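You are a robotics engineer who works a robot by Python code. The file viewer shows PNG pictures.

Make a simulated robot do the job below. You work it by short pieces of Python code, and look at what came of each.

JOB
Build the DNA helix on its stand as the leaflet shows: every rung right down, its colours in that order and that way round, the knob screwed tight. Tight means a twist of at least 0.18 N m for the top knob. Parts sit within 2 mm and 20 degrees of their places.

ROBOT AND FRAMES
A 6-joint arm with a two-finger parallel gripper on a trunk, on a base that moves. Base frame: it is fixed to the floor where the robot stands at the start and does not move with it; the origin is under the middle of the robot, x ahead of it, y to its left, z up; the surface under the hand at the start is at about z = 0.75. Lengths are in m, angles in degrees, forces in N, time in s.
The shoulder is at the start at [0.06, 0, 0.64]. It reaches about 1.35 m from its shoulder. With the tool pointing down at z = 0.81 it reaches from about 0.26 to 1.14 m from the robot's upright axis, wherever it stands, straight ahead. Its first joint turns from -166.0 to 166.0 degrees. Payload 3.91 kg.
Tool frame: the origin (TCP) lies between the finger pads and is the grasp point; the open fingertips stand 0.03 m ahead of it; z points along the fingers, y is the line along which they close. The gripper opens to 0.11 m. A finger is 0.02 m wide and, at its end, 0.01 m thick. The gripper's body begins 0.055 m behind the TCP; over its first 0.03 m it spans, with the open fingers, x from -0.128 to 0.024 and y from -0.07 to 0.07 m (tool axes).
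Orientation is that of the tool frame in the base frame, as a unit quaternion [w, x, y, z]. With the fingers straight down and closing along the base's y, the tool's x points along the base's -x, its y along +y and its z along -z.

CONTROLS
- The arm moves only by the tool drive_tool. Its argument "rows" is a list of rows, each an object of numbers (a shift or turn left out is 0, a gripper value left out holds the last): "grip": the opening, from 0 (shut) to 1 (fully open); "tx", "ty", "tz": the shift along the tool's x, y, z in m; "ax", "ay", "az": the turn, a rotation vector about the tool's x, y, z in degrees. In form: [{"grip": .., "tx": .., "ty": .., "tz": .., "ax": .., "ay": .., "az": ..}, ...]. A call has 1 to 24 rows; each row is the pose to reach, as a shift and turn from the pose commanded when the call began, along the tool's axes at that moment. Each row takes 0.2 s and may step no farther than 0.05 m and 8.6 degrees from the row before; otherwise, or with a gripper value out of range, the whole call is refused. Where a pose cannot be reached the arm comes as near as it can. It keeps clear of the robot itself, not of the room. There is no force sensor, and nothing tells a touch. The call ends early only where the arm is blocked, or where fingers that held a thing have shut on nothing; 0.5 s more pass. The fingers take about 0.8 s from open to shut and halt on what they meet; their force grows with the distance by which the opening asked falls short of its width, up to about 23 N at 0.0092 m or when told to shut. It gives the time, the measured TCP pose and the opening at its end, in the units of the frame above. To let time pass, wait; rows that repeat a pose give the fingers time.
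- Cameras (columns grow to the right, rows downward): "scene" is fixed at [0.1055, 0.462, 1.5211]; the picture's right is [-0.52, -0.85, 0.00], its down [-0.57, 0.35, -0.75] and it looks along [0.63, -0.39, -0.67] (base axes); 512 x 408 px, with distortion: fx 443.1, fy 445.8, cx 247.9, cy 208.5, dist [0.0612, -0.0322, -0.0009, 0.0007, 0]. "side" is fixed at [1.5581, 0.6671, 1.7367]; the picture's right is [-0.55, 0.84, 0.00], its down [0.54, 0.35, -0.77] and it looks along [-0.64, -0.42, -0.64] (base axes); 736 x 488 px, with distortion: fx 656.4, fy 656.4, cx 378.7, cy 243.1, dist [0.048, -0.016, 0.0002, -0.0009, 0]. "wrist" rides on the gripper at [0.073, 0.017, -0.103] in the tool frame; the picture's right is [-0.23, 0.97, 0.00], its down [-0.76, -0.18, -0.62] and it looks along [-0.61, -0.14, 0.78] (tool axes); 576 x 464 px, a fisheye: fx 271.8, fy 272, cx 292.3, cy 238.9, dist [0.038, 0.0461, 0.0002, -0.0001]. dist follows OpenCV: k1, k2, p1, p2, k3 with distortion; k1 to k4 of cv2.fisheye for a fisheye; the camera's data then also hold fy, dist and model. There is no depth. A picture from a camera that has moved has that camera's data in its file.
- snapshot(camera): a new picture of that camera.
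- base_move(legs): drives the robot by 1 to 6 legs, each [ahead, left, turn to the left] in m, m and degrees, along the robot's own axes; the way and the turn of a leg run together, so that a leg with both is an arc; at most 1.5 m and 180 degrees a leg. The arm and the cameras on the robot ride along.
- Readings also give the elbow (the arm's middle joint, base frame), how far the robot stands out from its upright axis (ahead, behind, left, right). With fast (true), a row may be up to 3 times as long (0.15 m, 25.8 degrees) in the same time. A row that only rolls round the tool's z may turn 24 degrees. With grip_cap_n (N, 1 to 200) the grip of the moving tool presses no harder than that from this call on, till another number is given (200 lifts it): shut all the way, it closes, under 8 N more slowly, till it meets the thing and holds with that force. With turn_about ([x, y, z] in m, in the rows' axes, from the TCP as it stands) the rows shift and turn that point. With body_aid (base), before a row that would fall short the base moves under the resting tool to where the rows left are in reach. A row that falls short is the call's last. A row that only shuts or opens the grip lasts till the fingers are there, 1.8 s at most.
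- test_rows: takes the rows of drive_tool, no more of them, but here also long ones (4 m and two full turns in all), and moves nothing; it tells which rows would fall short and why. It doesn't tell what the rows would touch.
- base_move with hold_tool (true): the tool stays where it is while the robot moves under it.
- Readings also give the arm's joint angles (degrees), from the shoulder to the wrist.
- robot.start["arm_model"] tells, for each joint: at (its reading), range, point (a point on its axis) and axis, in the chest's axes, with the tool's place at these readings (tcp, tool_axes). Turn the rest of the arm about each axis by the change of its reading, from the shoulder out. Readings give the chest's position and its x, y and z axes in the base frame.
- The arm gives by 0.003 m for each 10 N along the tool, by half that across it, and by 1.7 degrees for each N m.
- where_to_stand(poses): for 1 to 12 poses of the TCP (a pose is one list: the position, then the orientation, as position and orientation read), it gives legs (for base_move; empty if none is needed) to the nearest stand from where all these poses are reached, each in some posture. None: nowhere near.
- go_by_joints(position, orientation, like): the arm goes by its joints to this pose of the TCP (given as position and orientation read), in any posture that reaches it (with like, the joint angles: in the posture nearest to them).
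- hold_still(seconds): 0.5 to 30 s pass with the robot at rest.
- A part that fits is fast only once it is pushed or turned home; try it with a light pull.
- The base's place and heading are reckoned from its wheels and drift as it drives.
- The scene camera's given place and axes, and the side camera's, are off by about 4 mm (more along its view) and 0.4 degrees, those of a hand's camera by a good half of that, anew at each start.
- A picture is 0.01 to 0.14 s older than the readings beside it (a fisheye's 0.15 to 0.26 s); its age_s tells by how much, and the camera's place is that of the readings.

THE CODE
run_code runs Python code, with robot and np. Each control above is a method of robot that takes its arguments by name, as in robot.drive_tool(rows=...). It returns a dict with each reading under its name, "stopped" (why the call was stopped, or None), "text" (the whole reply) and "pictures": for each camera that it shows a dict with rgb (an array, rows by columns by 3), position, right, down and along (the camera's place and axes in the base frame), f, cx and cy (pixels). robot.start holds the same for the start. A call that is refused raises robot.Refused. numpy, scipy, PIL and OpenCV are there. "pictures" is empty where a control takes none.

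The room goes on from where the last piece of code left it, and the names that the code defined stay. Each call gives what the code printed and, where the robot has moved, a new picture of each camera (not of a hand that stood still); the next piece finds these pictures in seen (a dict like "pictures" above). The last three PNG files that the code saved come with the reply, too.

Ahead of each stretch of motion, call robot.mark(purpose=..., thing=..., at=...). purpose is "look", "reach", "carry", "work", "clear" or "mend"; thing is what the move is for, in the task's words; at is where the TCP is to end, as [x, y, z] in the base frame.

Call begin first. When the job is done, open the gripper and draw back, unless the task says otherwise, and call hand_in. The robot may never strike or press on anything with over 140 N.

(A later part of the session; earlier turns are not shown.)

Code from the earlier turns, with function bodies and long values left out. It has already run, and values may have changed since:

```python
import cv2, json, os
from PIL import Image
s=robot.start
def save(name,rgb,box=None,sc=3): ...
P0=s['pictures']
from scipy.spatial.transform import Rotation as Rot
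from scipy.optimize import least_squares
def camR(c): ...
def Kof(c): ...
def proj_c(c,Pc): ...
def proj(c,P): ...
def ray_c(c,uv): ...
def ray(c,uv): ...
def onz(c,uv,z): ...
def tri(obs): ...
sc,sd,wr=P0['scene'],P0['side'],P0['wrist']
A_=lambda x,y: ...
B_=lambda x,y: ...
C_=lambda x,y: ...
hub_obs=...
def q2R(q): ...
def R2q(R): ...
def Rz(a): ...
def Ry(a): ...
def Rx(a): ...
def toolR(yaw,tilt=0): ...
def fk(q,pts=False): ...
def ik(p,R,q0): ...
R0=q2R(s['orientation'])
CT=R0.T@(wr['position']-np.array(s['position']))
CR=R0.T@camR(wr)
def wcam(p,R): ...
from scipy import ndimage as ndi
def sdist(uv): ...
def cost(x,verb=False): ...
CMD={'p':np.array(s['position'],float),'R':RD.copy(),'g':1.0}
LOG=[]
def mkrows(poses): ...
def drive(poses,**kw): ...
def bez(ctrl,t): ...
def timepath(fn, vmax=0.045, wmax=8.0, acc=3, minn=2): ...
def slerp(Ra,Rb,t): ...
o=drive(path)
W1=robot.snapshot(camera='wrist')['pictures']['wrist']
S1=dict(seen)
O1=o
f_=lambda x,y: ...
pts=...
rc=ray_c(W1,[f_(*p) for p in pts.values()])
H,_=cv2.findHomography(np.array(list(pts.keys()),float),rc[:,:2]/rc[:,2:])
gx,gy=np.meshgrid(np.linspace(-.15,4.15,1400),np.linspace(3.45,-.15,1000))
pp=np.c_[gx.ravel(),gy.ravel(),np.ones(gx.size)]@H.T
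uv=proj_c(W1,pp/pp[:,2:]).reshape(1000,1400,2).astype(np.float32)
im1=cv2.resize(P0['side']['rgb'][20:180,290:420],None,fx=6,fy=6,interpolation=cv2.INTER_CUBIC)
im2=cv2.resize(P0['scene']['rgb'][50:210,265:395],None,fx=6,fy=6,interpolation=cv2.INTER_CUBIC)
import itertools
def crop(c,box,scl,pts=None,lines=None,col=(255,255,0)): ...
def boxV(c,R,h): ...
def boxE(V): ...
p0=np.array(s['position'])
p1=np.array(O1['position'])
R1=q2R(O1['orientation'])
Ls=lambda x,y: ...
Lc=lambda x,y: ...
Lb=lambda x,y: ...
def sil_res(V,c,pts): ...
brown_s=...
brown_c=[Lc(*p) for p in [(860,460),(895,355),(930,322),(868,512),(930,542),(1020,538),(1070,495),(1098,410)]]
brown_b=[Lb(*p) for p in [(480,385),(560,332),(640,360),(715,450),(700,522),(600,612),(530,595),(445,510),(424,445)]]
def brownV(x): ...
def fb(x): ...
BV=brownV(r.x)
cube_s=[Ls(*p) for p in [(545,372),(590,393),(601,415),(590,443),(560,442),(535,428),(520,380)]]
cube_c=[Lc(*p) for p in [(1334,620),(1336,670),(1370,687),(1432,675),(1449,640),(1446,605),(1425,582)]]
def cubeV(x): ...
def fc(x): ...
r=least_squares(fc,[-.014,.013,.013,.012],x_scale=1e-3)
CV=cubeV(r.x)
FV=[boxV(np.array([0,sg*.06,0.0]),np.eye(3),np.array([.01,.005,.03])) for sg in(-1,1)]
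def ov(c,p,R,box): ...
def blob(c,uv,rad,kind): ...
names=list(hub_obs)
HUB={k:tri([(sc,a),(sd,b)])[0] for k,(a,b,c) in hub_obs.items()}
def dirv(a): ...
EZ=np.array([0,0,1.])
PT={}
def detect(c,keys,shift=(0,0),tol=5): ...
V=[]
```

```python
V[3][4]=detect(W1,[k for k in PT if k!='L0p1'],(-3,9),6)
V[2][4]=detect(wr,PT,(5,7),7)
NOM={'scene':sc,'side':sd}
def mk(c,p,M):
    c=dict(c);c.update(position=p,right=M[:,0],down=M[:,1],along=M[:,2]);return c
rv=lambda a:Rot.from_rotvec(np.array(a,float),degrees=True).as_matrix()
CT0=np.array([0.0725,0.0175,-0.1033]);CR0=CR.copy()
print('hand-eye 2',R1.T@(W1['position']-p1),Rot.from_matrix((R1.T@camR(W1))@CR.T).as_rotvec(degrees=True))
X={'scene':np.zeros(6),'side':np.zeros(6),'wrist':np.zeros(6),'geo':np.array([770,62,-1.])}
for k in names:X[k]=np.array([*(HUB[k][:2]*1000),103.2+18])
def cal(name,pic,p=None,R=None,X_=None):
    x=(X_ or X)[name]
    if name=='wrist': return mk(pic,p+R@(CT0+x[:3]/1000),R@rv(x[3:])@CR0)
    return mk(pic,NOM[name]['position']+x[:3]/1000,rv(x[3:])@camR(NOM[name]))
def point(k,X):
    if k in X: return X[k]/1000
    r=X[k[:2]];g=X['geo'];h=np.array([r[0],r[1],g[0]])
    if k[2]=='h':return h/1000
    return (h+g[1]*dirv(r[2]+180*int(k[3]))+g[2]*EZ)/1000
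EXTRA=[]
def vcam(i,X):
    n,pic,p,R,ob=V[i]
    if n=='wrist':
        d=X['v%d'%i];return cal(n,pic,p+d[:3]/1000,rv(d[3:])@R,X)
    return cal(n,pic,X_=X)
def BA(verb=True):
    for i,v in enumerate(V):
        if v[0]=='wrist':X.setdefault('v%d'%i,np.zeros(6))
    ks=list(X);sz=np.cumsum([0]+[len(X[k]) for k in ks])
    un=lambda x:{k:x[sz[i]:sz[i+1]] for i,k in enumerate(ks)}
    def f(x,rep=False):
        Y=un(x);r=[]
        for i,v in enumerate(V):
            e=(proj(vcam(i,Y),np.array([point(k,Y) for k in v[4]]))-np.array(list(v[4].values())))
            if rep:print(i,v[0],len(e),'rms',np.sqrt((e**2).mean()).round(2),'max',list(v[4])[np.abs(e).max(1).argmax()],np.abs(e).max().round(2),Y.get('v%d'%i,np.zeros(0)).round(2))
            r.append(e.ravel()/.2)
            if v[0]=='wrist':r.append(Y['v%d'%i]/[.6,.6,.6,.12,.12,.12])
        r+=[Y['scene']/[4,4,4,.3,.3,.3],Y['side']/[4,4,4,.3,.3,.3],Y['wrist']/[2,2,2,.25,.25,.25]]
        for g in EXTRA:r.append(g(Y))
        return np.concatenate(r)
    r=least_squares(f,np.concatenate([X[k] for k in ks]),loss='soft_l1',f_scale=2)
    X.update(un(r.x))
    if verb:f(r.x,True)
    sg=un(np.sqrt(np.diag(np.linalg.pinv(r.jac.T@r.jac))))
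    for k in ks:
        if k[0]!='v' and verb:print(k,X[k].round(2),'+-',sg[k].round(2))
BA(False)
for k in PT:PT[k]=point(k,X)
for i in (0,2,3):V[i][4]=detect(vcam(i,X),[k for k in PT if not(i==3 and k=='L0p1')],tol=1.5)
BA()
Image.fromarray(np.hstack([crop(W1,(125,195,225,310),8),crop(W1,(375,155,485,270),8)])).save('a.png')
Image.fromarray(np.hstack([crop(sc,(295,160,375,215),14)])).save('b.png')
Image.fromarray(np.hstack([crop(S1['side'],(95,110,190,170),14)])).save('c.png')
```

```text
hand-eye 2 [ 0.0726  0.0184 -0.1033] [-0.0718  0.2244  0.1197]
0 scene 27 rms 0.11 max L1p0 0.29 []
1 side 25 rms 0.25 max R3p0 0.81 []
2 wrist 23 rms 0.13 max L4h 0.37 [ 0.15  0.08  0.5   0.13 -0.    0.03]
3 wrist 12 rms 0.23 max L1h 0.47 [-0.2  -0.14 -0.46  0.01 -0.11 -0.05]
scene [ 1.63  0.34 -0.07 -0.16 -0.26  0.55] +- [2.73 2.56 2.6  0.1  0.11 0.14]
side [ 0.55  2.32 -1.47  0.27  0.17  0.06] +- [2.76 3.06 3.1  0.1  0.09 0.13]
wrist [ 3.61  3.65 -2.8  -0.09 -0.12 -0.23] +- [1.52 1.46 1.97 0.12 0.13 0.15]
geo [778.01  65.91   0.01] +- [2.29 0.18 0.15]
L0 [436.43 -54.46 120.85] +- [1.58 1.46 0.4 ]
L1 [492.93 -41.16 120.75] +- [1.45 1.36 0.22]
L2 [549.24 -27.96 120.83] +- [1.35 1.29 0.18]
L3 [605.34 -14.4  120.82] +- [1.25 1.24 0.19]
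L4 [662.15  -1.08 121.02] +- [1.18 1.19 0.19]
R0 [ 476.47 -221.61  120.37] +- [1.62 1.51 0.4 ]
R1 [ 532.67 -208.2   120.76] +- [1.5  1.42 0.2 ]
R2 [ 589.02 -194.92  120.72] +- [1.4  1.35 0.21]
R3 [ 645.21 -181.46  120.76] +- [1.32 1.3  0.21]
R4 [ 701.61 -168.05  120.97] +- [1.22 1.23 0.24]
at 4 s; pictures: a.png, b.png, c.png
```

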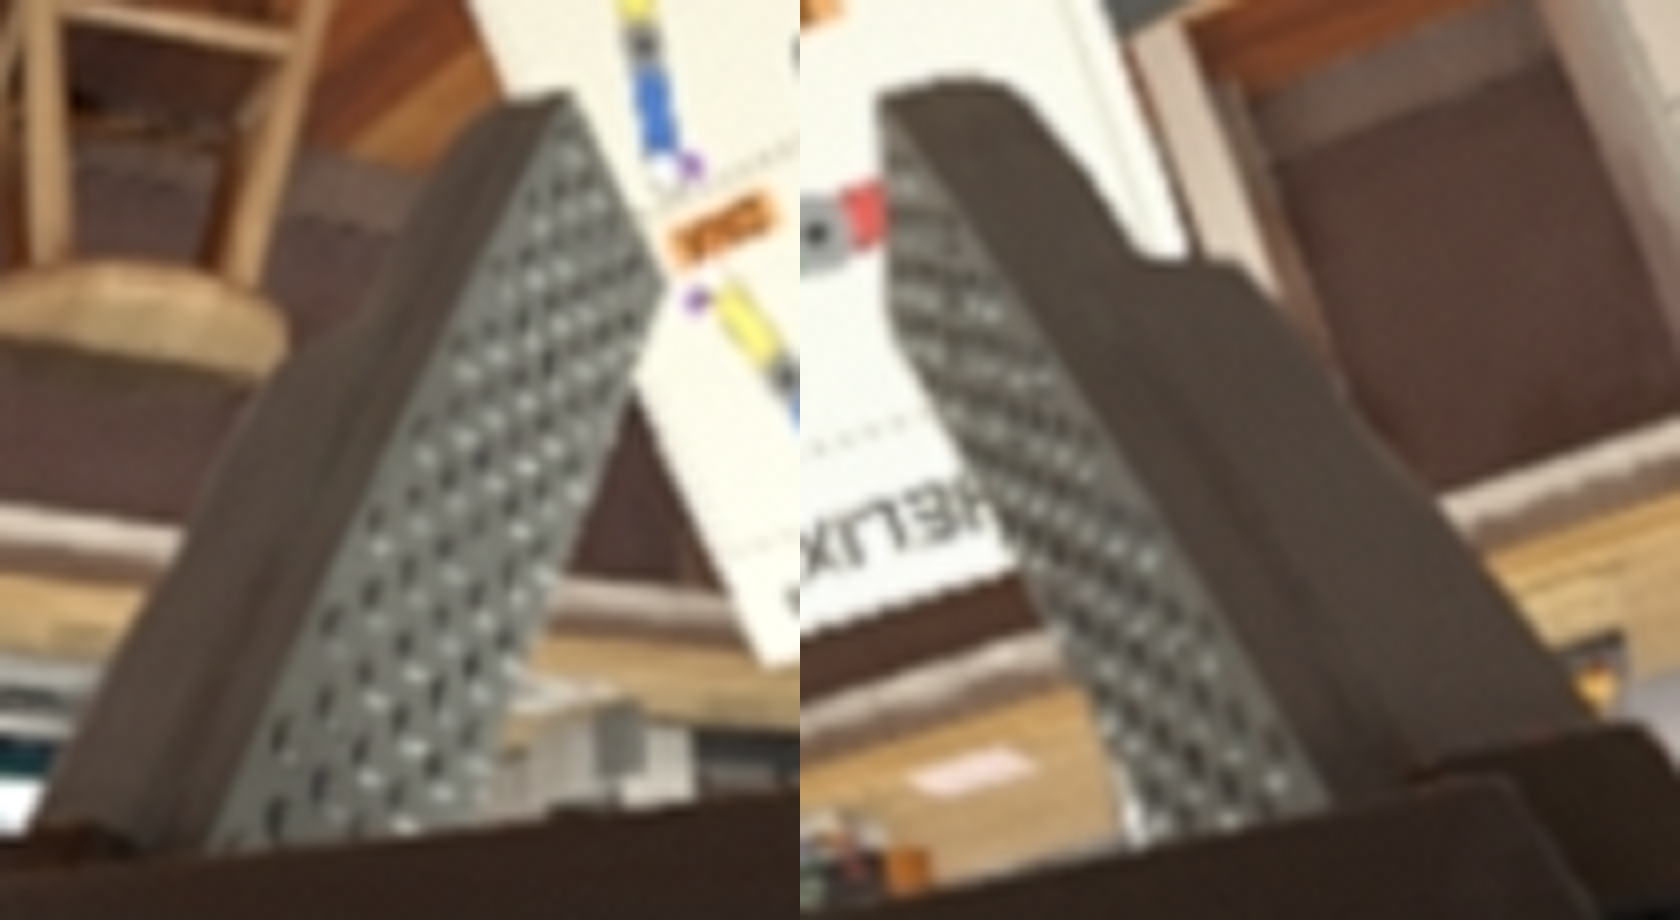

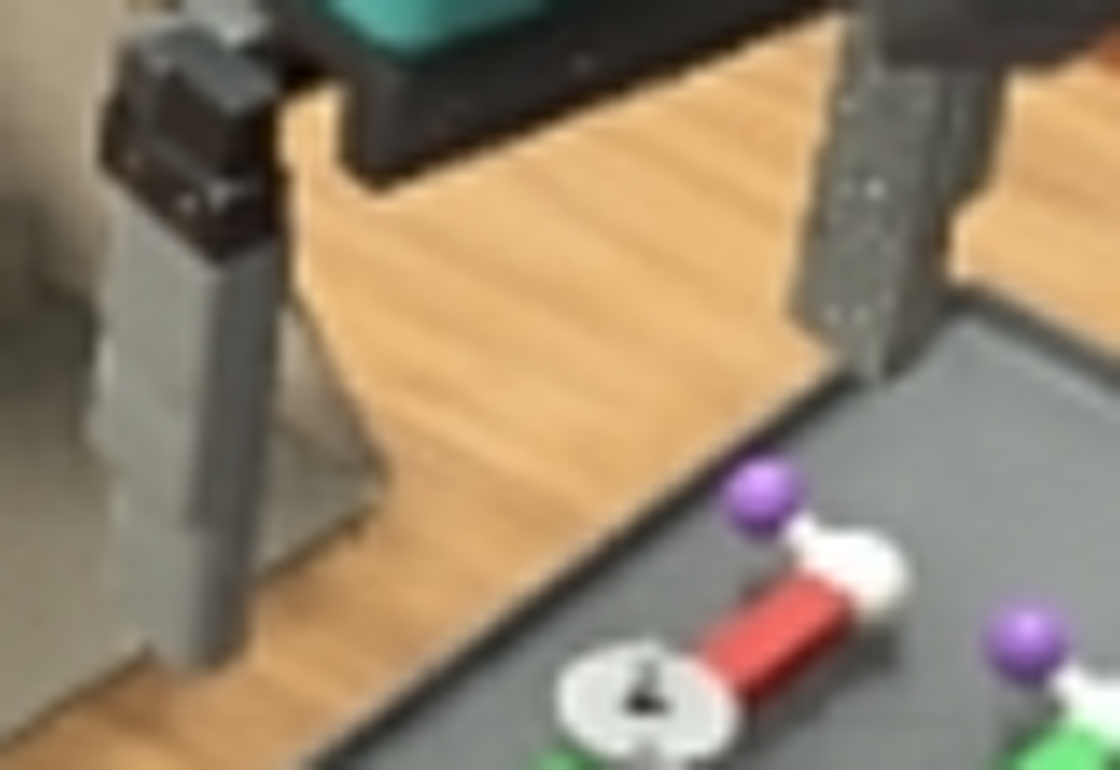

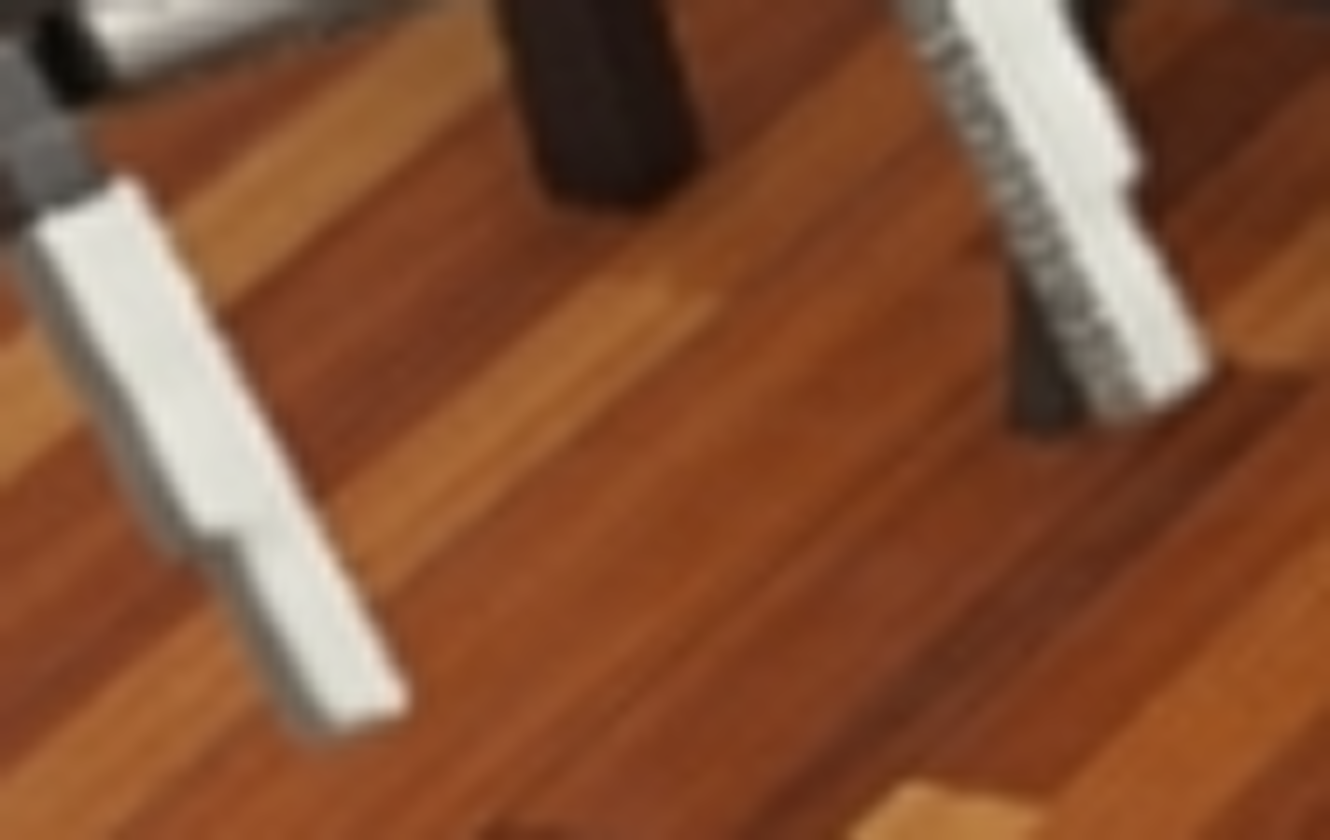

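```python
U=lambda x,y,x0,y0,k:np.array([(x+.5)/k-.5+x0,(y+.5)/k-.5+y0])
X['fing']=np.array([10.,55,30])
fw=np.array([U(568,88,125,195,8),U(668,282,125,195,8),U(76,95,375,155,8),U(90,330,375,155,8)])
def fingres(Y):
    w,y,z=Y['fing']/1000;C=np.array([[w,-y,z],[-w,-y,z],[w,y,z],[-w,y,z]])
    r=[((proj(cal('wrist',wr,np.zeros(3),np.eye(3),Y),C)-fw)/.4).ravel(),(Y['fing']-[10,55,30])/[.3,.2,.4]]
    d=Y['v2'];P=p0+d[:3]/1000+C@(rv(d[3:])@R0).T
    r.append(((proj(cal('scene',sc,X_=Y),P[[1,0]])-[U(785,315,295,160,14),U(875,385,295,160,14)])/.5).ravel())
    d=Y['v3'];P=p1+d[:3]/1000+C@(rv(d[3:])@R1).T
    r.append(((proj(cal('side',sd,X_=Y),P[[1,3,2]])-[U(413,710,95,110,14),U(1150,413,95,110,14),U(1103,425,95,110,14)])/.5).ravel())
    return np.concatenate(r)
EXTRA[:]=[fingres]
BA();print(fingres(X).round(1))
csc,csd=vcam(0,X),vcam(1,X);cw0=vcam(2,X)
for nm,a,b,c in [('L2 white',(332,566),(950,1183-850),(895,179)),('L3 white',(228,488),(910,1257-850),(953,313)),('R2 white',(569,355),(614,1104-850),(521,376))]:
    P,e=tri([(csc,U(*a,250,180,5)),(csd,U(*b,200,165,5)),(cw0,U(*c,30,0,3))]);d=P-point(nm[:2]+'h',X)
    print(nm,np.hypot(*d[:2]),np.degrees(np.arctan2(d[1],d[0])),d[2],e)
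print('rod top',tri([(csc,A_(204,92)),(csd,B_(1037,350))]))
print('rod base',tri([(csc,A_(247,462)),(csd,B_(1022,862))]))
for a,b in [((70,485),(1165,1062)),((212,362),(835,1020)),((430,467),(897,722)),((298,607),(1197,753))]:
    print(tri([(csc,A_(*a)),(csd,B_(*b))]))
print('leaf base corner',tri([(csc,A_(568,389)),(csd,B_(645,680))]))
print('leaf top far',tri([(csc,(178,68)),(csd,(156,329))]))
# fixed cameras expressed in the tool frame
def intool(c,p,R): return mk(c,R.T@(c['position']-p),R.T@camR(c))
t_sc,t_sd,t_sd1=intool(cal('scene',sc),p0,R0),intool(cal('side',sd),p0,R0),intool(csd,p1,R1)
print('box top outer +y',tri([(t_sc,Lc(955,362)),(t_sd,Ls(243,668)),(t_sd1,Lb(595,330))]))
print('box low outer +y',tri([(t_sc,Lc(858,490)),(t_sd,Ls(280,840)),(t_sd1,Lb(732,492))]))
print('box top outer +y alt',tri([(t_sc,Lc(912,328)),(t_sd,Ls(243,668)),(t_sd1,Lb(595,330))]))
print('box low inner +y',tri([(t_sc,Lc(905,540)),(t_sd,Ls(340,785))]))
print('box low outer -y',tri([(t_sd,Ls(135,830)),(t_sd1,Lb(590,595))]))
print('box low inner -y',tri([(t_sc,Lc(1050,535)),(t_sd1,Lb(555,630))]))
Image.fromarray(np.hstack([crop(sd,(360,70,400,105),18),crop(sc,(345,135,385,170),18)])).save('a.png')
Image.fromarray(np.hstack([crop(csc,(170,145,195,175),20),crop(csd,(385,210,410,240),20)])).save('b.png')
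Image.fromarray(np.hstack([crop(csc,(177,232,207,262),20),crop(csd,(380,308,410,338),20)])).save('c.png')
```

```text
0 scene 27 rms 0.11 max L1p0 0.29 []
1 side 25 rms 0.25 max R3p0 0.85 []
2 wrist 23 rms 0.13 max L4h 0.37 [ 0.62  0.27  1.23  0.02 -0.06  0.06]
3 wrist 12 rms 0.23 max L2p1 0.54 [-0.66 -0.26 -1.25 -0.02  0.01  0.02]
scene [ 1.17 -1.59 -0.52 -0.13 -0.3   0.56] +- [2.08 1.92 2.19 0.09 0.11 0.11]
side [0.04 1.1  0.92 0.27 0.06 0.04] +- [2.38 2.83 2.39 0.09 0.08 0.11]
wrist [ 4.38  1.77 -1.43 -0.19 -0.16 -0.21] +- [0.49 0.38 0.71 0.1  0.13 0.1 ]
geo [777.54  65.92  -0.03] +- [1.08 0.14 0.15]
L0 [436.56 -55.85 120.78] +- [0.95 0.76 0.39]
L1 [493.08 -42.65 120.74] +- [0.85 0.67 0.2 ]
L2 [549.37 -29.49 120.86] +- [0.79 0.63 0.16]
L3 [605.46 -15.96 120.84] +- [0.74 0.61 0.16]
L4 [662.28  -2.67 121.04] +- [0.72 0.61 0.16]
R0 [ 476.65 -223.    120.3 ] +- [0.94 0.81 0.39]
R1 [ 532.81 -209.66  120.75] +- [0.85 0.73 0.18]
R2 [ 589.15 -196.42  120.73] +- [0.79 0.68 0.19]
R3 [ 645.37 -183.01  120.76] +- [0.76 0.64 0.19]
R4 [ 701.87 -169.59  120.99] +- [0.73 0.6  0.22]
fing [ 9.56 55.47 29.9 ] +- [0.14 0.26 0.39]
[ 0.8 -0.9  0.2  0.3 -0.2 -0.  -1.1  0.2 -1.5  2.4 -0.3  0.4 -0.7  0.5 -0.4 -0.1 -0.7 -0.1 -1.5  0.   0.2]
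L2 white 0.06635252264956283 103.27532543246683 -0.01113399663287895 [array([ 0.2, -0.1]), array([0.1, 0.1]), array([0.2, 0.1])]
L3 white 0.06649152973201927 102.98683326109416 -0.01044643510273846 [array([ 0.1, -0. ]), array([-0.,  0.]), array([ 0.1, -0.1])]
R2 white 0.06617236055028776 103.44870400113321 -0.010128118992428825 [array([ 0.1, -0.2]), array([0.2, 0.2]), array([-0.2,  0.1])]
rod top (array([0.7828, 0.204 , 1.0346]), [array([ 0.3, -0.2]), array([0.3, 0.3])])
rod base (array([0.7846, 0.2047, 0.7783]), [array([ 0.2, -0.1]), array([0.2, 0.1])])
(array([0.8318, 0.2972, 0.7659]), [array([-0.3,  0.2]), array([-0.4, -0.3])])
(array([0.8841, 0.1824, 0.7664]), [array([ 0., -0.]), array([0., 0.])])
(array([0.7359, 0.1114, 0.7665]), [array([-0.1,  0.1]), array([-0.1, -0.1])])
(array([0.6825, 0.2255, 0.7671]), [array([-0.4,  0.3]), array([-0.4, -0.3])])
leaf base corner (array([ 0.7617, -0.0029,  0.7514]), [array([-0. ,  0.1]), array([-0.1, -0.1])])
leaf top far (array([1.178 , 0.0319, 1.0117]), [array([ 0.3, -0.4]), array([0.6, 0.6])])
box top outer +y (array([-0.1116,  0.0312, -0.1111]), [array([-3.2, -1.8]), array([ 1.5, -0.3]), array([-2.9,  3.1])])
box low outer +y (array([-0.1245,  0.0486, -0.0596]), [array([0.1, 0.4]), array([-0. ,  0.4]), array([-0.5, -0.7])])
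box top outer +y alt (array([-0.1203,  0.0344, -0.1148]), [array([-0. ,  0.5]), array([0. , 0.5]), array([-0.7, -0.8])])
box low inner +y (array([-0.0922,  0.0509, -0.0624]), [array([ 0.8, -1. ]), array([0.8, 1. ])])
box low outer -y (array([-0.1278, -0.0069, -0.0452]), [array([0.3, 0.6]), array([-0.7, -0.4])])
box low inner -y (array([-0.0935, -0.0073, -0.0419]), [array([-0.,  0.]), array([-0.1, -0. ])])
at 4 s; pictures: a.png, b.png, c.png
```

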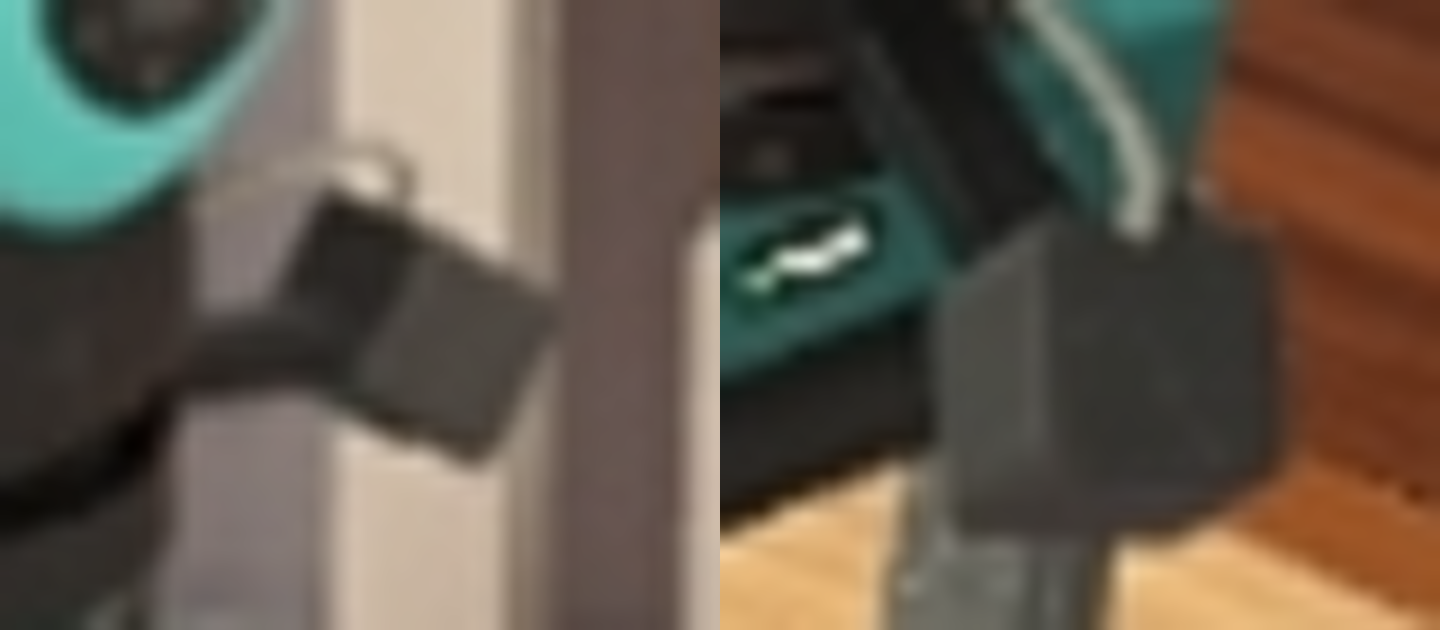

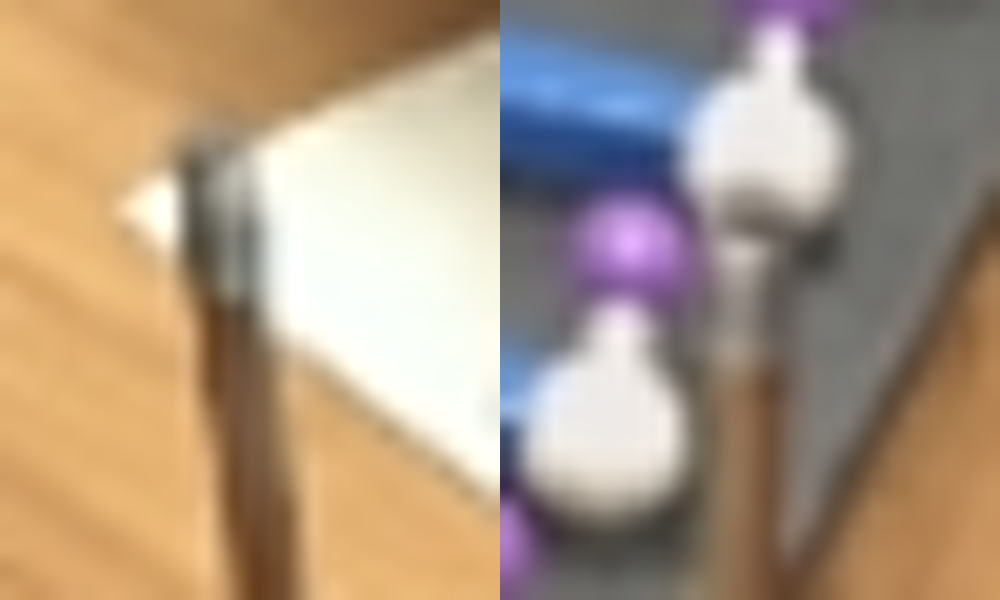

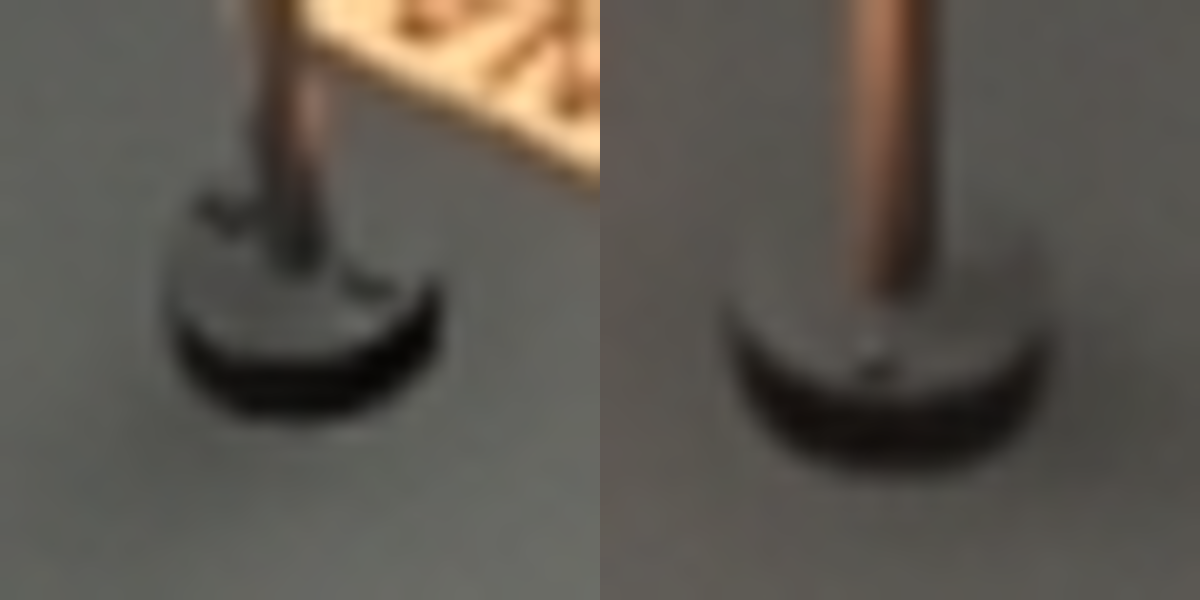

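```python
a_=lambda x,y:U(x,y,360,70,18);b_=lambda x,y:U(x-720,y,345,135,18)
ct=cal('wrist',wr,np.zeros(3),np.eye(3));CRc=camR(ct)
obsC=[((1,-1,-1),t_sd,a_(562,312)),((1,-1,1),t_sd,a_(482,470)),((1,1,-1),t_sd,a_(425,245)),((-1,1,-1),t_sd,a_(325,180)),
((1,-1,-1),t_sc,b_(1058,465)),((-1,-1,-1),t_sc,b_(1295,440)),((1,1,-1),t_sc,b_(1045,225)),((1,-1,1),t_sc,b_(950,545)),((1,1,1),t_sc,b_(930,290))]
def fc(x): return np.concatenate([proj(c,x[:3]+CRc@(np.array(sg)*x[3:]))[0]-uv for sg,c,uv in obsC])
r=least_squares(fc,[.08,.02,-.11,.012,.012,.01],x_scale=1e-3);print(r.x,r.fun.round(1),'rel cam',CRc.T@(r.x[:3]-ct['position']))
CV=boxV(r.x[:3],CRc,r.x[3:]);print(CV)
BV=np.array([[-.129,-.008,-.044],[-.126,.05,-.059],[-.092,.051,-.06],[-.093,-.008,-.042],[-.122,.035,-.115],[-.124,-.022,-.1],[-.122,.022,-.045]])
for a in (.032,.035,.038):
  for th in (22,24,26,28,30):
    t=np.radians(th);f=lambda V:np.c_[a+(.025-V[:,2])*np.sin(t)-V[:,0]*np.cos(t),V[:,1],(.025-V[:,2])*np.cos(t)+V[:,0]*np.sin(t)]
    E=np.vstack([np.linspace(*e,20) for e in boxE(CV)]);c=f(E);b=f(BV)
    pur=((.0627-a)*np.cos(t)-.011*np.sin(t))-.01-.0068;wh=(.066-a)*np.cos(t)-.01-.0095
    print(a,th,'cube dist %.4f low %.3f'%(np.hypot(c[:,0],c[:,1]).min(),c[:,2].min()),'box low',b[b[:,2].argmin()],'r %.3f purple %.4f white %.4f'%(b[:,0].max(),pur,wh))
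print('tray',[onz(csc,A_(*p),.76) for p in [(503,527),(975,885),(1385,428),(940,200)]])
print('knob',tri([(csc,U(842,180,250,180,5)),(csd,U(297,983-850,200,165,5)),(cw0,U(204,526,30,0,3))]))
def circ(c,r,n=40): return np.array([c+r*dirv(a) for a in np.linspace(0,360,n)])
def runglines(h,yaw,R=np.eye(3)):
    L=[circ(np.zeros(3),.016),circ(np.zeros(3),.0045),circ(-.024*EZ,.016)]
    L+=boxE(boxV(-.012*EZ+.037*dirv(yaw),Rz(yaw),np.array([.021,.006,.005])))+boxE(boxV(-.012*EZ-.037*dirv(yaw),Rz(yaw),np.array([.021,.006,.005])))
    return [h+l@R.T for l in L]
Image.fromarray(crop(cw0,(215,55,365,155),10,lines=runglines(point('L3h',X),103.2)+runglines(point('L2h',X),103.2))).save('a.png')
Image.fromarray(crop(csd,(305,225,395,275),16,lines=runglines(point('L3h',X),103.2)+runglines(point('L4h',X),103.2))).save('b.png')
Image.fromarray(crop(csc,(330,265,410,340),14,lines=runglines(point('L0h',X),103.2)+runglines(point('L1h',X),103.2))).save('c.png')
```

```text
[ 0.0784  0.0196 -0.1143  0.0101  0.0114  0.0102] [-0.3 -0.  -0.3  0.3  1.2  0.  -0.1  0.4  1.5  0.3 -0.1 -0.7 -1.8 -0.2  1.8 -0.3 -1.   0.4] rel cam [-0.      0.0048 -0.0085]
[[ 0.0956  0.0132 -0.1151]
 [ 0.0831  0.0103 -0.0992]
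 [ 0.0783  0.0092 -0.1294]
 [ 0.0658  0.0063 -0.1135]
 [ 0.091   0.0329 -0.1151]
 [ 0.0786  0.03   -0.0993]
 [ 0.0737  0.0289 -0.1294]
 [ 0.0613  0.026  -0.1135]]
0.032 22 cube dist 0.0104 low 0.145 box low [ 0.1775 -0.008   0.0157] r 0.198 purple 0.0075 white 0.0120
0.032 24 cube dist 0.0122 low 0.145 box low [ 0.1779 -0.008   0.0106] r 0.200 purple 0.0068 white 0.0116
0.032 26 cube dist 0.0151 low 0.146 box low [ 0.1782 -0.008   0.0055] r 0.203 purple 0.0060 white 0.0111
0.032 28 cube dist 0.0188 low 0.147 box low [ 0.1783 -0.008   0.0004] r 0.205 purple 0.0051 white 0.0105
0.032 30 cube dist 0.0234 low 0.147 box low [ 0.1782 -0.008  -0.0047] r 0.208 purple 0.0043 white 0.0099
0.035 22 cube dist 0.0113 low 0.145 box low [ 0.1805 -0.008   0.0157] r 0.201 purple 0.0048 white 0.0092
0.035 24 cube dist 0.0138 low 0.145 box low [ 0.1809 -0.008   0.0106] r 0.203 purple 0.0040 white 0.0088
0.035 26 cube dist 0.0169 low 0.146 box low [ 0.1812 -0.008   0.0055] r 0.206 purple 0.0033 white 0.0084
0.035 28 cube dist 0.0210 low 0.147 box low [ 0.1813 -0.008   0.0004] r 0.208 purple 0.0025 white 0.0079
0.035 30 cube dist 0.0259 low 0.147 box low [ 0.1812 -0.008  -0.0047] r 0.211 purple 0.0017 white 0.0073
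0.038 22 cube dist 0.0126 low 0.145 box low [ 0.1835 -0.008   0.0157] r 0.204 purple 0.0020 white 0.0065
0.038 24 cube dist 0.0153 low 0.145 box low [ 0.1839 -0.008   0.0106] r 0.206 purple 0.0013 white 0.0061
0.038 26 cube dist 0.0189 low 0.146 box low [ 0.1842 -0.008   0.0055] r 0.209 purple 0.0006 white 0.0057
0.038 28 cube dist 0.0235 low 0.147 box low [ 0.1843 -0.008   0.0004] r 0.211 purple -0.0002 white 0.0052
0.038 30 cube dist 0.0285 low 0.147 box low [ 0.1842 -0.008  -0.0047] r 0.214 purple -0.0009 white 0.0047
tray [array([0.6794, 0.096 , 0.76  ]), array([0.3751, 0.0227, 0.76  ]), array([ 0.4759, -0.3959,  0.76  ]), array([ 0.7786, -0.3227,  0.76  ])]
knob (array([ 0.5882, -0.3202,  0.7746]), [array([0.1, 0.2]), array([-0. , -0.2]), array([0.3, 0.4])])
at 4 s; pictures: a.png, b.png, c.png
```

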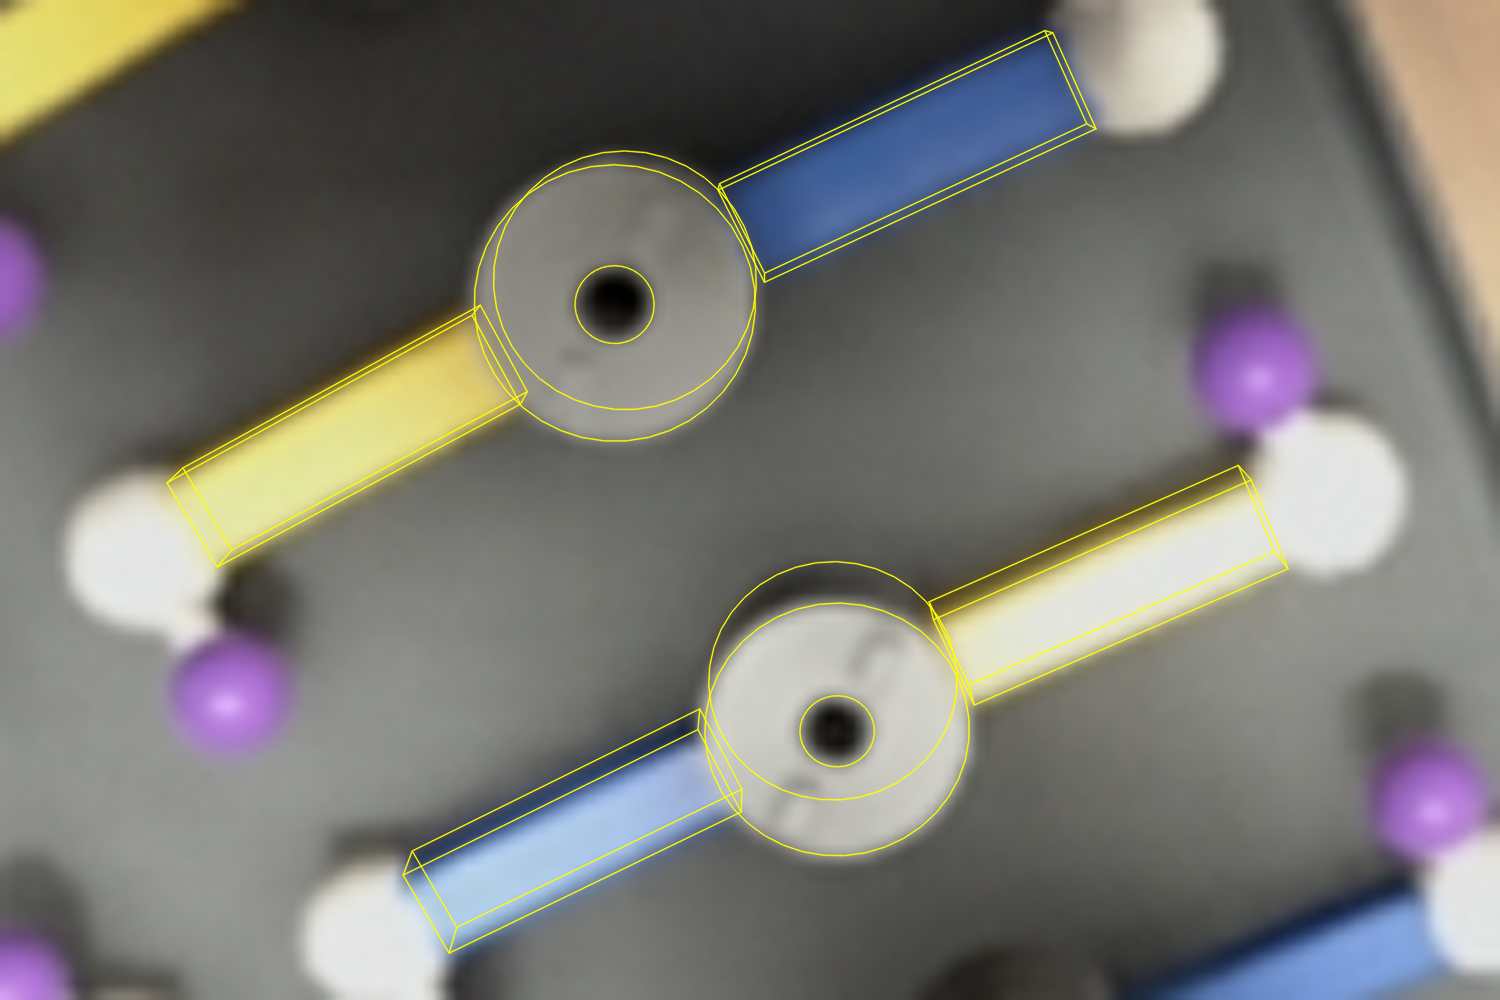

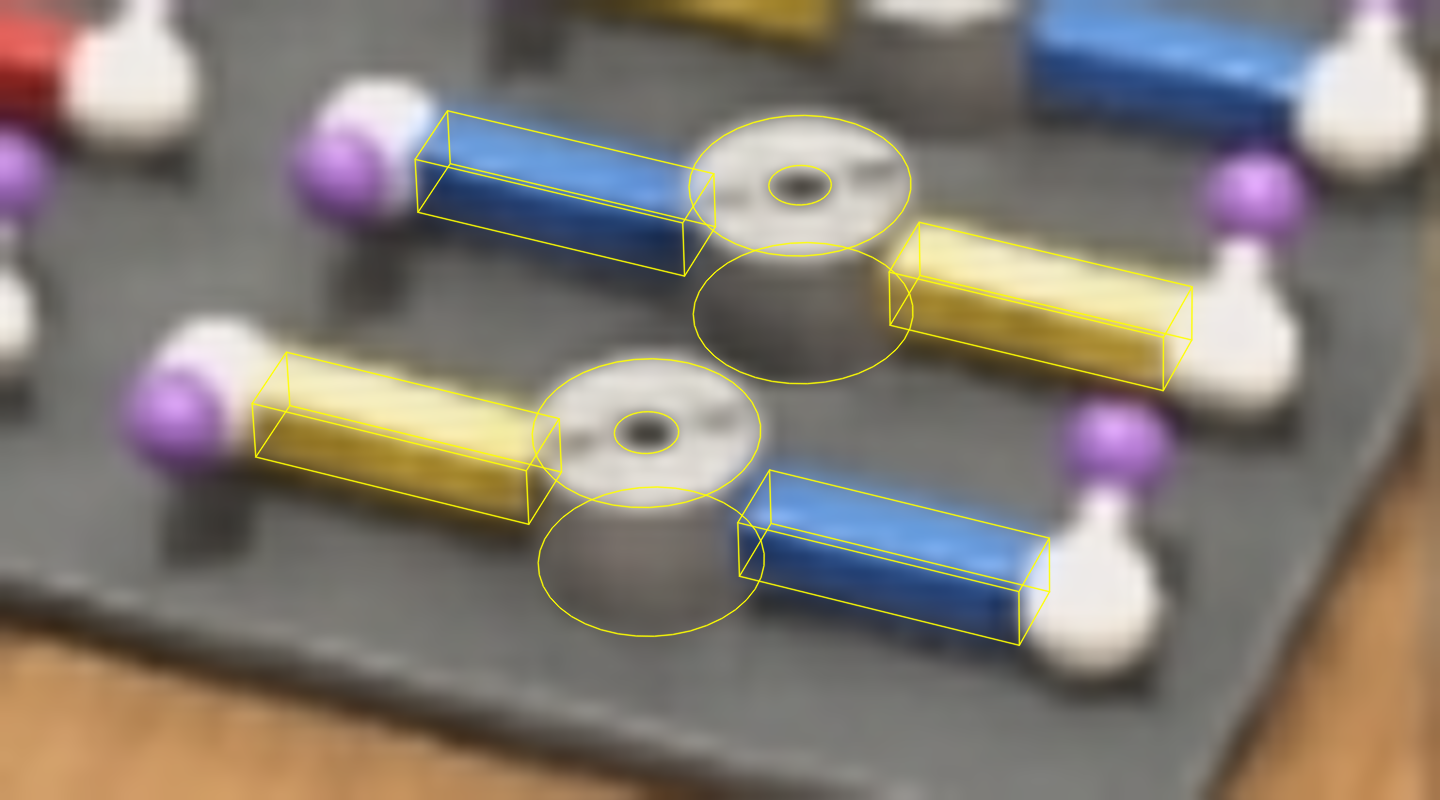

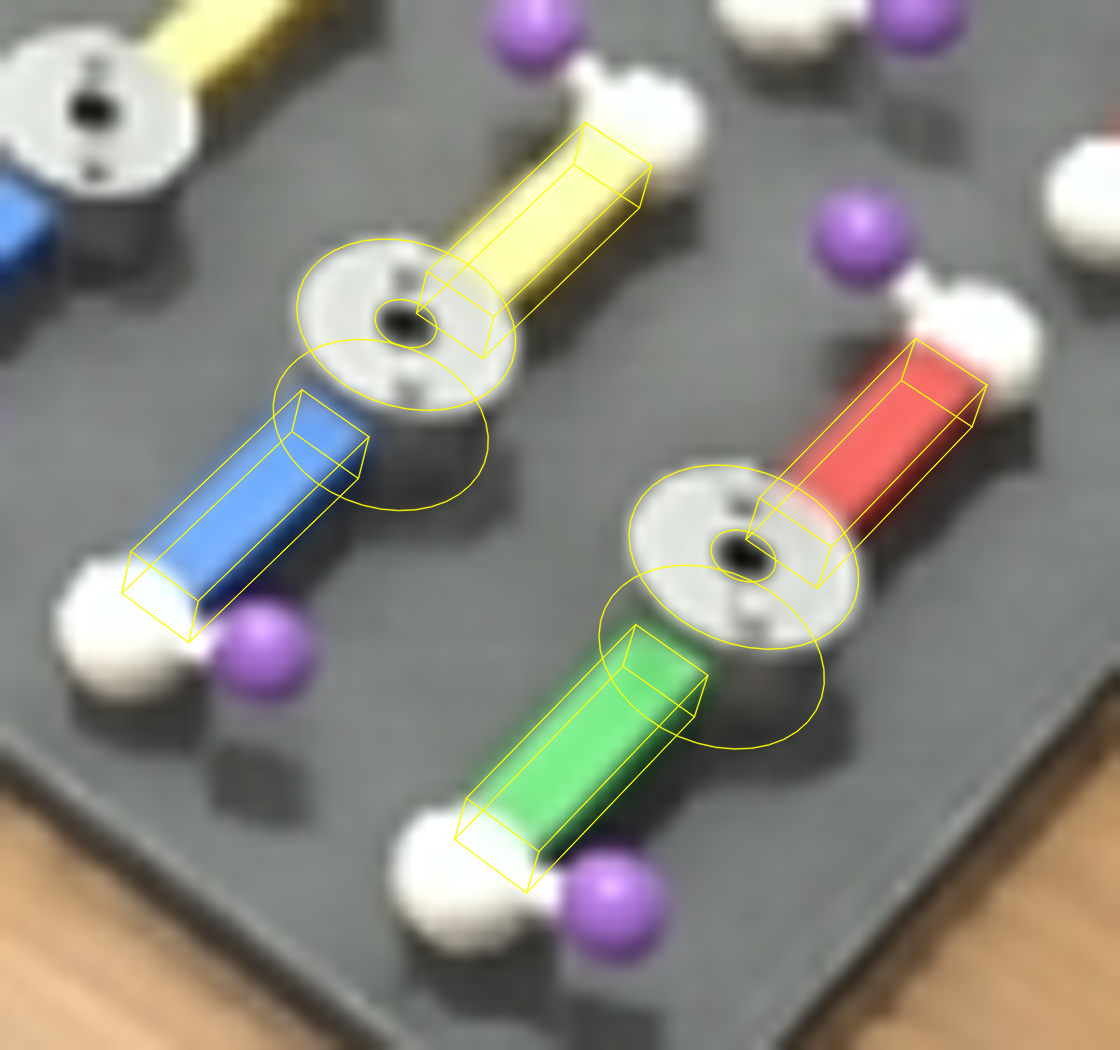

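```python
AG=.034;ZG=.025;GO=.28;HH=.024
def grasp(h,phi,th):  # h: top centre of the hub
    R=toolR(phi,th);return h-HH/2*EZ+AG*dirv(phi)-ZG*R[:,2],R
ROD=np.array([.7835,.2043,0]);ZF=.778;ZT=1.035
from scipy.spatial import cKDTree
def edgepts(V,n=8): return np.vstack([np.linspace(*e,n) for e in boxE(V)])
u=np.array([.9846,.175,0]);tf=np.array([1.178,.031,1.012]);tn=tf-.422*u;bn=np.array([.792,-.193,.751]);bb=np.array([.7617,-.003,.751])
LEAF=[bn+a*u+b*(tn-bn) for a in np.linspace(0,.422,43) for b in np.linspace(0,1,31)]
for a in (.067,.355):
    for b in np.linspace(0,1,20):LEAF+=list(np.linspace(bb+a*u,bn+a*u+.75*b*(tn-bn),20))
LEAF=np.array(LEAF)
def rungpts(h,yaw):
    return np.vstack([circ(h+.002*EZ,.016,12),circ(h-HH*EZ,.016,12)]+[np.linspace(h-.007*EZ+sg*.016*dirv(yaw),h-.007*EZ+sg*.075*dirv(yaw),10) for sg in(1,-1)]+[[h+sg*.066*dirv(yaw+18)+.007*EZ] for sg in(1,-1)])
HAND=np.vstack([edgepts(CV),edgepts(boxV(np.array([0,0,-.075]),np.eye(3),np.array([.024,.06,.02])),14)]+[np.linspace(a,b,8) for a,b in itertools.combinations(BV,2)]+[circ(z*EZ,.038,16) for z in(-.1,-.12,-.15)]+[np.linspace([.035,.001,-.11],[.066,.007,-.113],6)])
ontray=set(names);placed=[]
def check(path,q0=None,held=None,skip=None):
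    q=np.array(q0 if q0 is not None else LOG[-1][1]['joint angles'])
    obs={'leaf':LEAF,'rod':np.linspace(ROD+ZF*EZ,ROD+ZT*EZ,130)}
    tr=[rungpts(point(k+'h',X),103.2) for k in ontray if k!=skip]
    if tr:obs['tray']=np.vstack(tr)
    if placed:obs['helix']=np.vstack([rungpts(*a) for a in placed])
    T={k:cKDTree(v) for k,v in obs.items()};m={};Q=[]
    for i,(p,R,g) in enumerate(path):
        q,e=ik(p,R,q);Q.append(q);J=fk(q,True)[2]
        parts={'hand':(p+HAND@R.T,0),'arm':(np.linspace(J[4],J[5],25),.05),'tip':(p+np.linspace([0,0,-.04],[0,0,.02],5)@R.T,.012)}
        if held is not None:parts['held']=(p+held@R.T,0)
        for a,(P,r) in parts.items():
            for k,t in T.items():
                d=t.query(P)[0].min()-r
                if d<m.get((a,k),(9,))[0]:m[a,k]=(round(float(d),3),i)
    Q=np.array(Q);print('n',len(path),'close:',{k:v for k,v in m.items() if v[0]<.05},'qmin',Q.min(0).round(),'qmax',Q.max(0).round(),'dq',np.abs(np.diff(Q,axis=0)).max().round() if len(Q)>1 else 0)
    return q
TH=25;PHI=-76.8
pg,Rg=grasp(point('R4h',X),PHI,TH);pp=pg+.035*EZ
pa,Ra=CMD['p'].copy(),CMD['R'].copy()
path=timepath(lambda t:(bez([pa,(0.72,-0.29,1.02),pp+.12*EZ,pp],t),slerp(Ra,Rg,min(1,t/.9)),1+(GO-1)*min(1,t/.6)))
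check(path);print(robot.test_rows(rows=mkrows(path[:24]))['text'])
for n,phi in enumerate([-155,61,97,133,169]):
    pth=[(*grasp(ROD+z*EZ,phi,TH),None) for z in np.linspace(1.08,ZF+HH*(n+1),8)]
    print(n+1,phi,end=' ');check(pth,[-15,15,0,80,0,70,-phi*.9])
```

```text
n 23 close: {('tip', 'tray'): (0.021, 22)} qmin [ 24.  14.   0.  46.  19.  82. -95.] qmax [ 29.  33.   0.  97.  34. 107.  48.] dq 8.0
every row is in reach
1 -155 n 8 close: {('hand', 'rod'): (0.015, 7), ('hand', 'tray'): (0.041, 7), ('tip', 'rod'): (0.024, 1)} qmin [-14.   3.   0.  87.   5.  37. 164.] qmax [-14.   7.   0. 111.   8.  66. 168.] dq 4.0
2 61 n 8 close: {('hand', 'rod'): (0.015, 7), ('arm', 'rod'): (0.035, 7), ('tip', 'rod'): (0.024, 1)} qmin [-22.  26.   0.  53. -18.  92. -45.] qmax [-22.  28.   0.  80. -15. 118. -37.] dq 5.0
3 97 n 8 close: {('hand', 'rod'): (0.015, 7), ('tip', 'rod'): (0.024, 1)} qmin [-25.  19.   0.  65. -24.  80. -75.] qmax [-25.  20.   0.  88. -24. 102. -66.] dq 4.0
4 133 n 8 close: {('hand', 'rod'): (0.015, 7), ('tip', 'rod'): (0.024, 2)} qmin [ -25.   10.    0.   77.  -26.   65. -107.] qmax [-25.  12.   0.  97. -24.  84. -98.] dq 3.0
5 169 n 8 close: {('hand', 'rod'): (0.015, 7), ('tip', 'rod'): (0.024, 2)} qmin [ -21.    4.    0.   85.  -17.   51. -145.] qmax [ -21.    6.    0.  103.  -14.   69. -140.] dq 3.0
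at 4 s; pictures: scene, wrist, side
```

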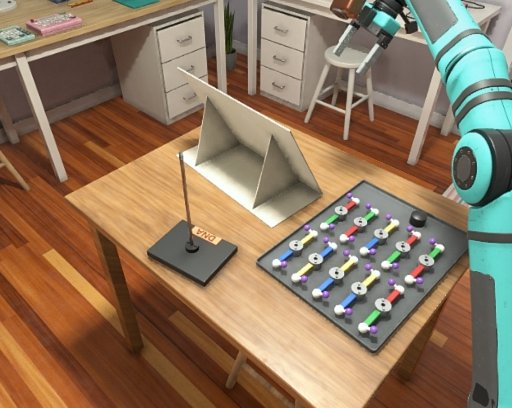

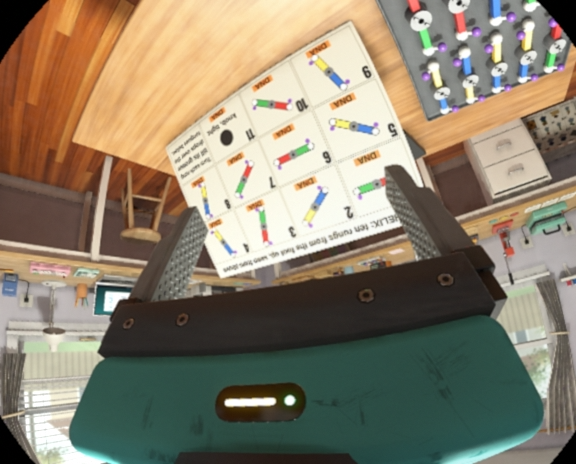

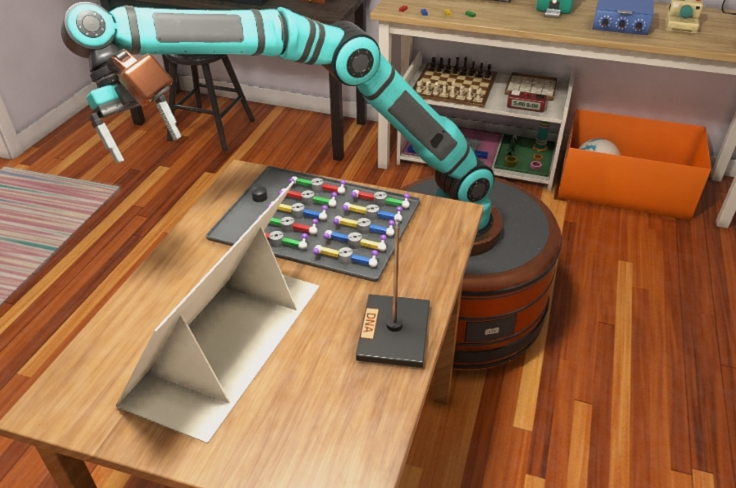

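```python
robot.mark(purpose='reach',thing='rung 1 (green-red)',at=pg.tolist())
o=drive(path)
def wview(o,keys=None,tol=5,add=True):
    pic=robot.snapshot(camera='wrist')['pictures']['wrist'];p=np.array(o['position']);R=q2R(o['orientation'])
    c=cal('wrist',pic,p,R)
    print('hand-eye as given',R.T@(pic['position']-p),Rot.from_matrix((R.T@camR(pic))@CR0.T).as_rotvec(degrees=True))
    if add:
        ks=keys or [k for k in PT if k[:2] in ontray]
        ks=[k for k in ks if proj(c,PT[k])[0,1]<250]
        V.append(['wrist',pic,p,R,detect(c,ks,tol=tol)])
    return c
c=wview(o)
print({k:(v-proj(c,PT[k])[0]).round(1) for k,v in V[-1][4].items()})
Image.fromarray(crop(c,(130,0,530,280),3.5,list(V[-1][4].values()),lines=runglines(point('R4h',X),103.2))).save('a.png')
```

```text
t 9.2 pos [0.7121, -0.2126, 0.8244] err mm [0.  0.4 1.2] deg [ 0.08  0.02 -0.13] w 0.0302 q [23.9, 16.5, 0.0, 97.5, 20.1, 82.0, 47.5]
hand-eye as given [ 0.0739  0.0183 -0.1037] [-0.19    0.2521  0.1519]
{'L0h': array([1.7, 2.8]), 'L1h': array([1.5, 3.9]), 'L1p1': array([1.8, 4.6]), 'L2p1': array([1.3, 4.8]), 'R0h': array([1.1, 2.6]), 'R1h': array([0.9, 2.8]), 'R1p0': array([1. , 3.5]), 'R2h': array([0.5, 3.3]), 'R2p0': array([0.8, 4. ]), 'R3h': array([-0.3,  4.1]), 'R3p0': array([0.5, 4.7]), 'R4h': array([-1.7,  4.6])}
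at 9 s; pictures: scene, wrist, side, a.png
```

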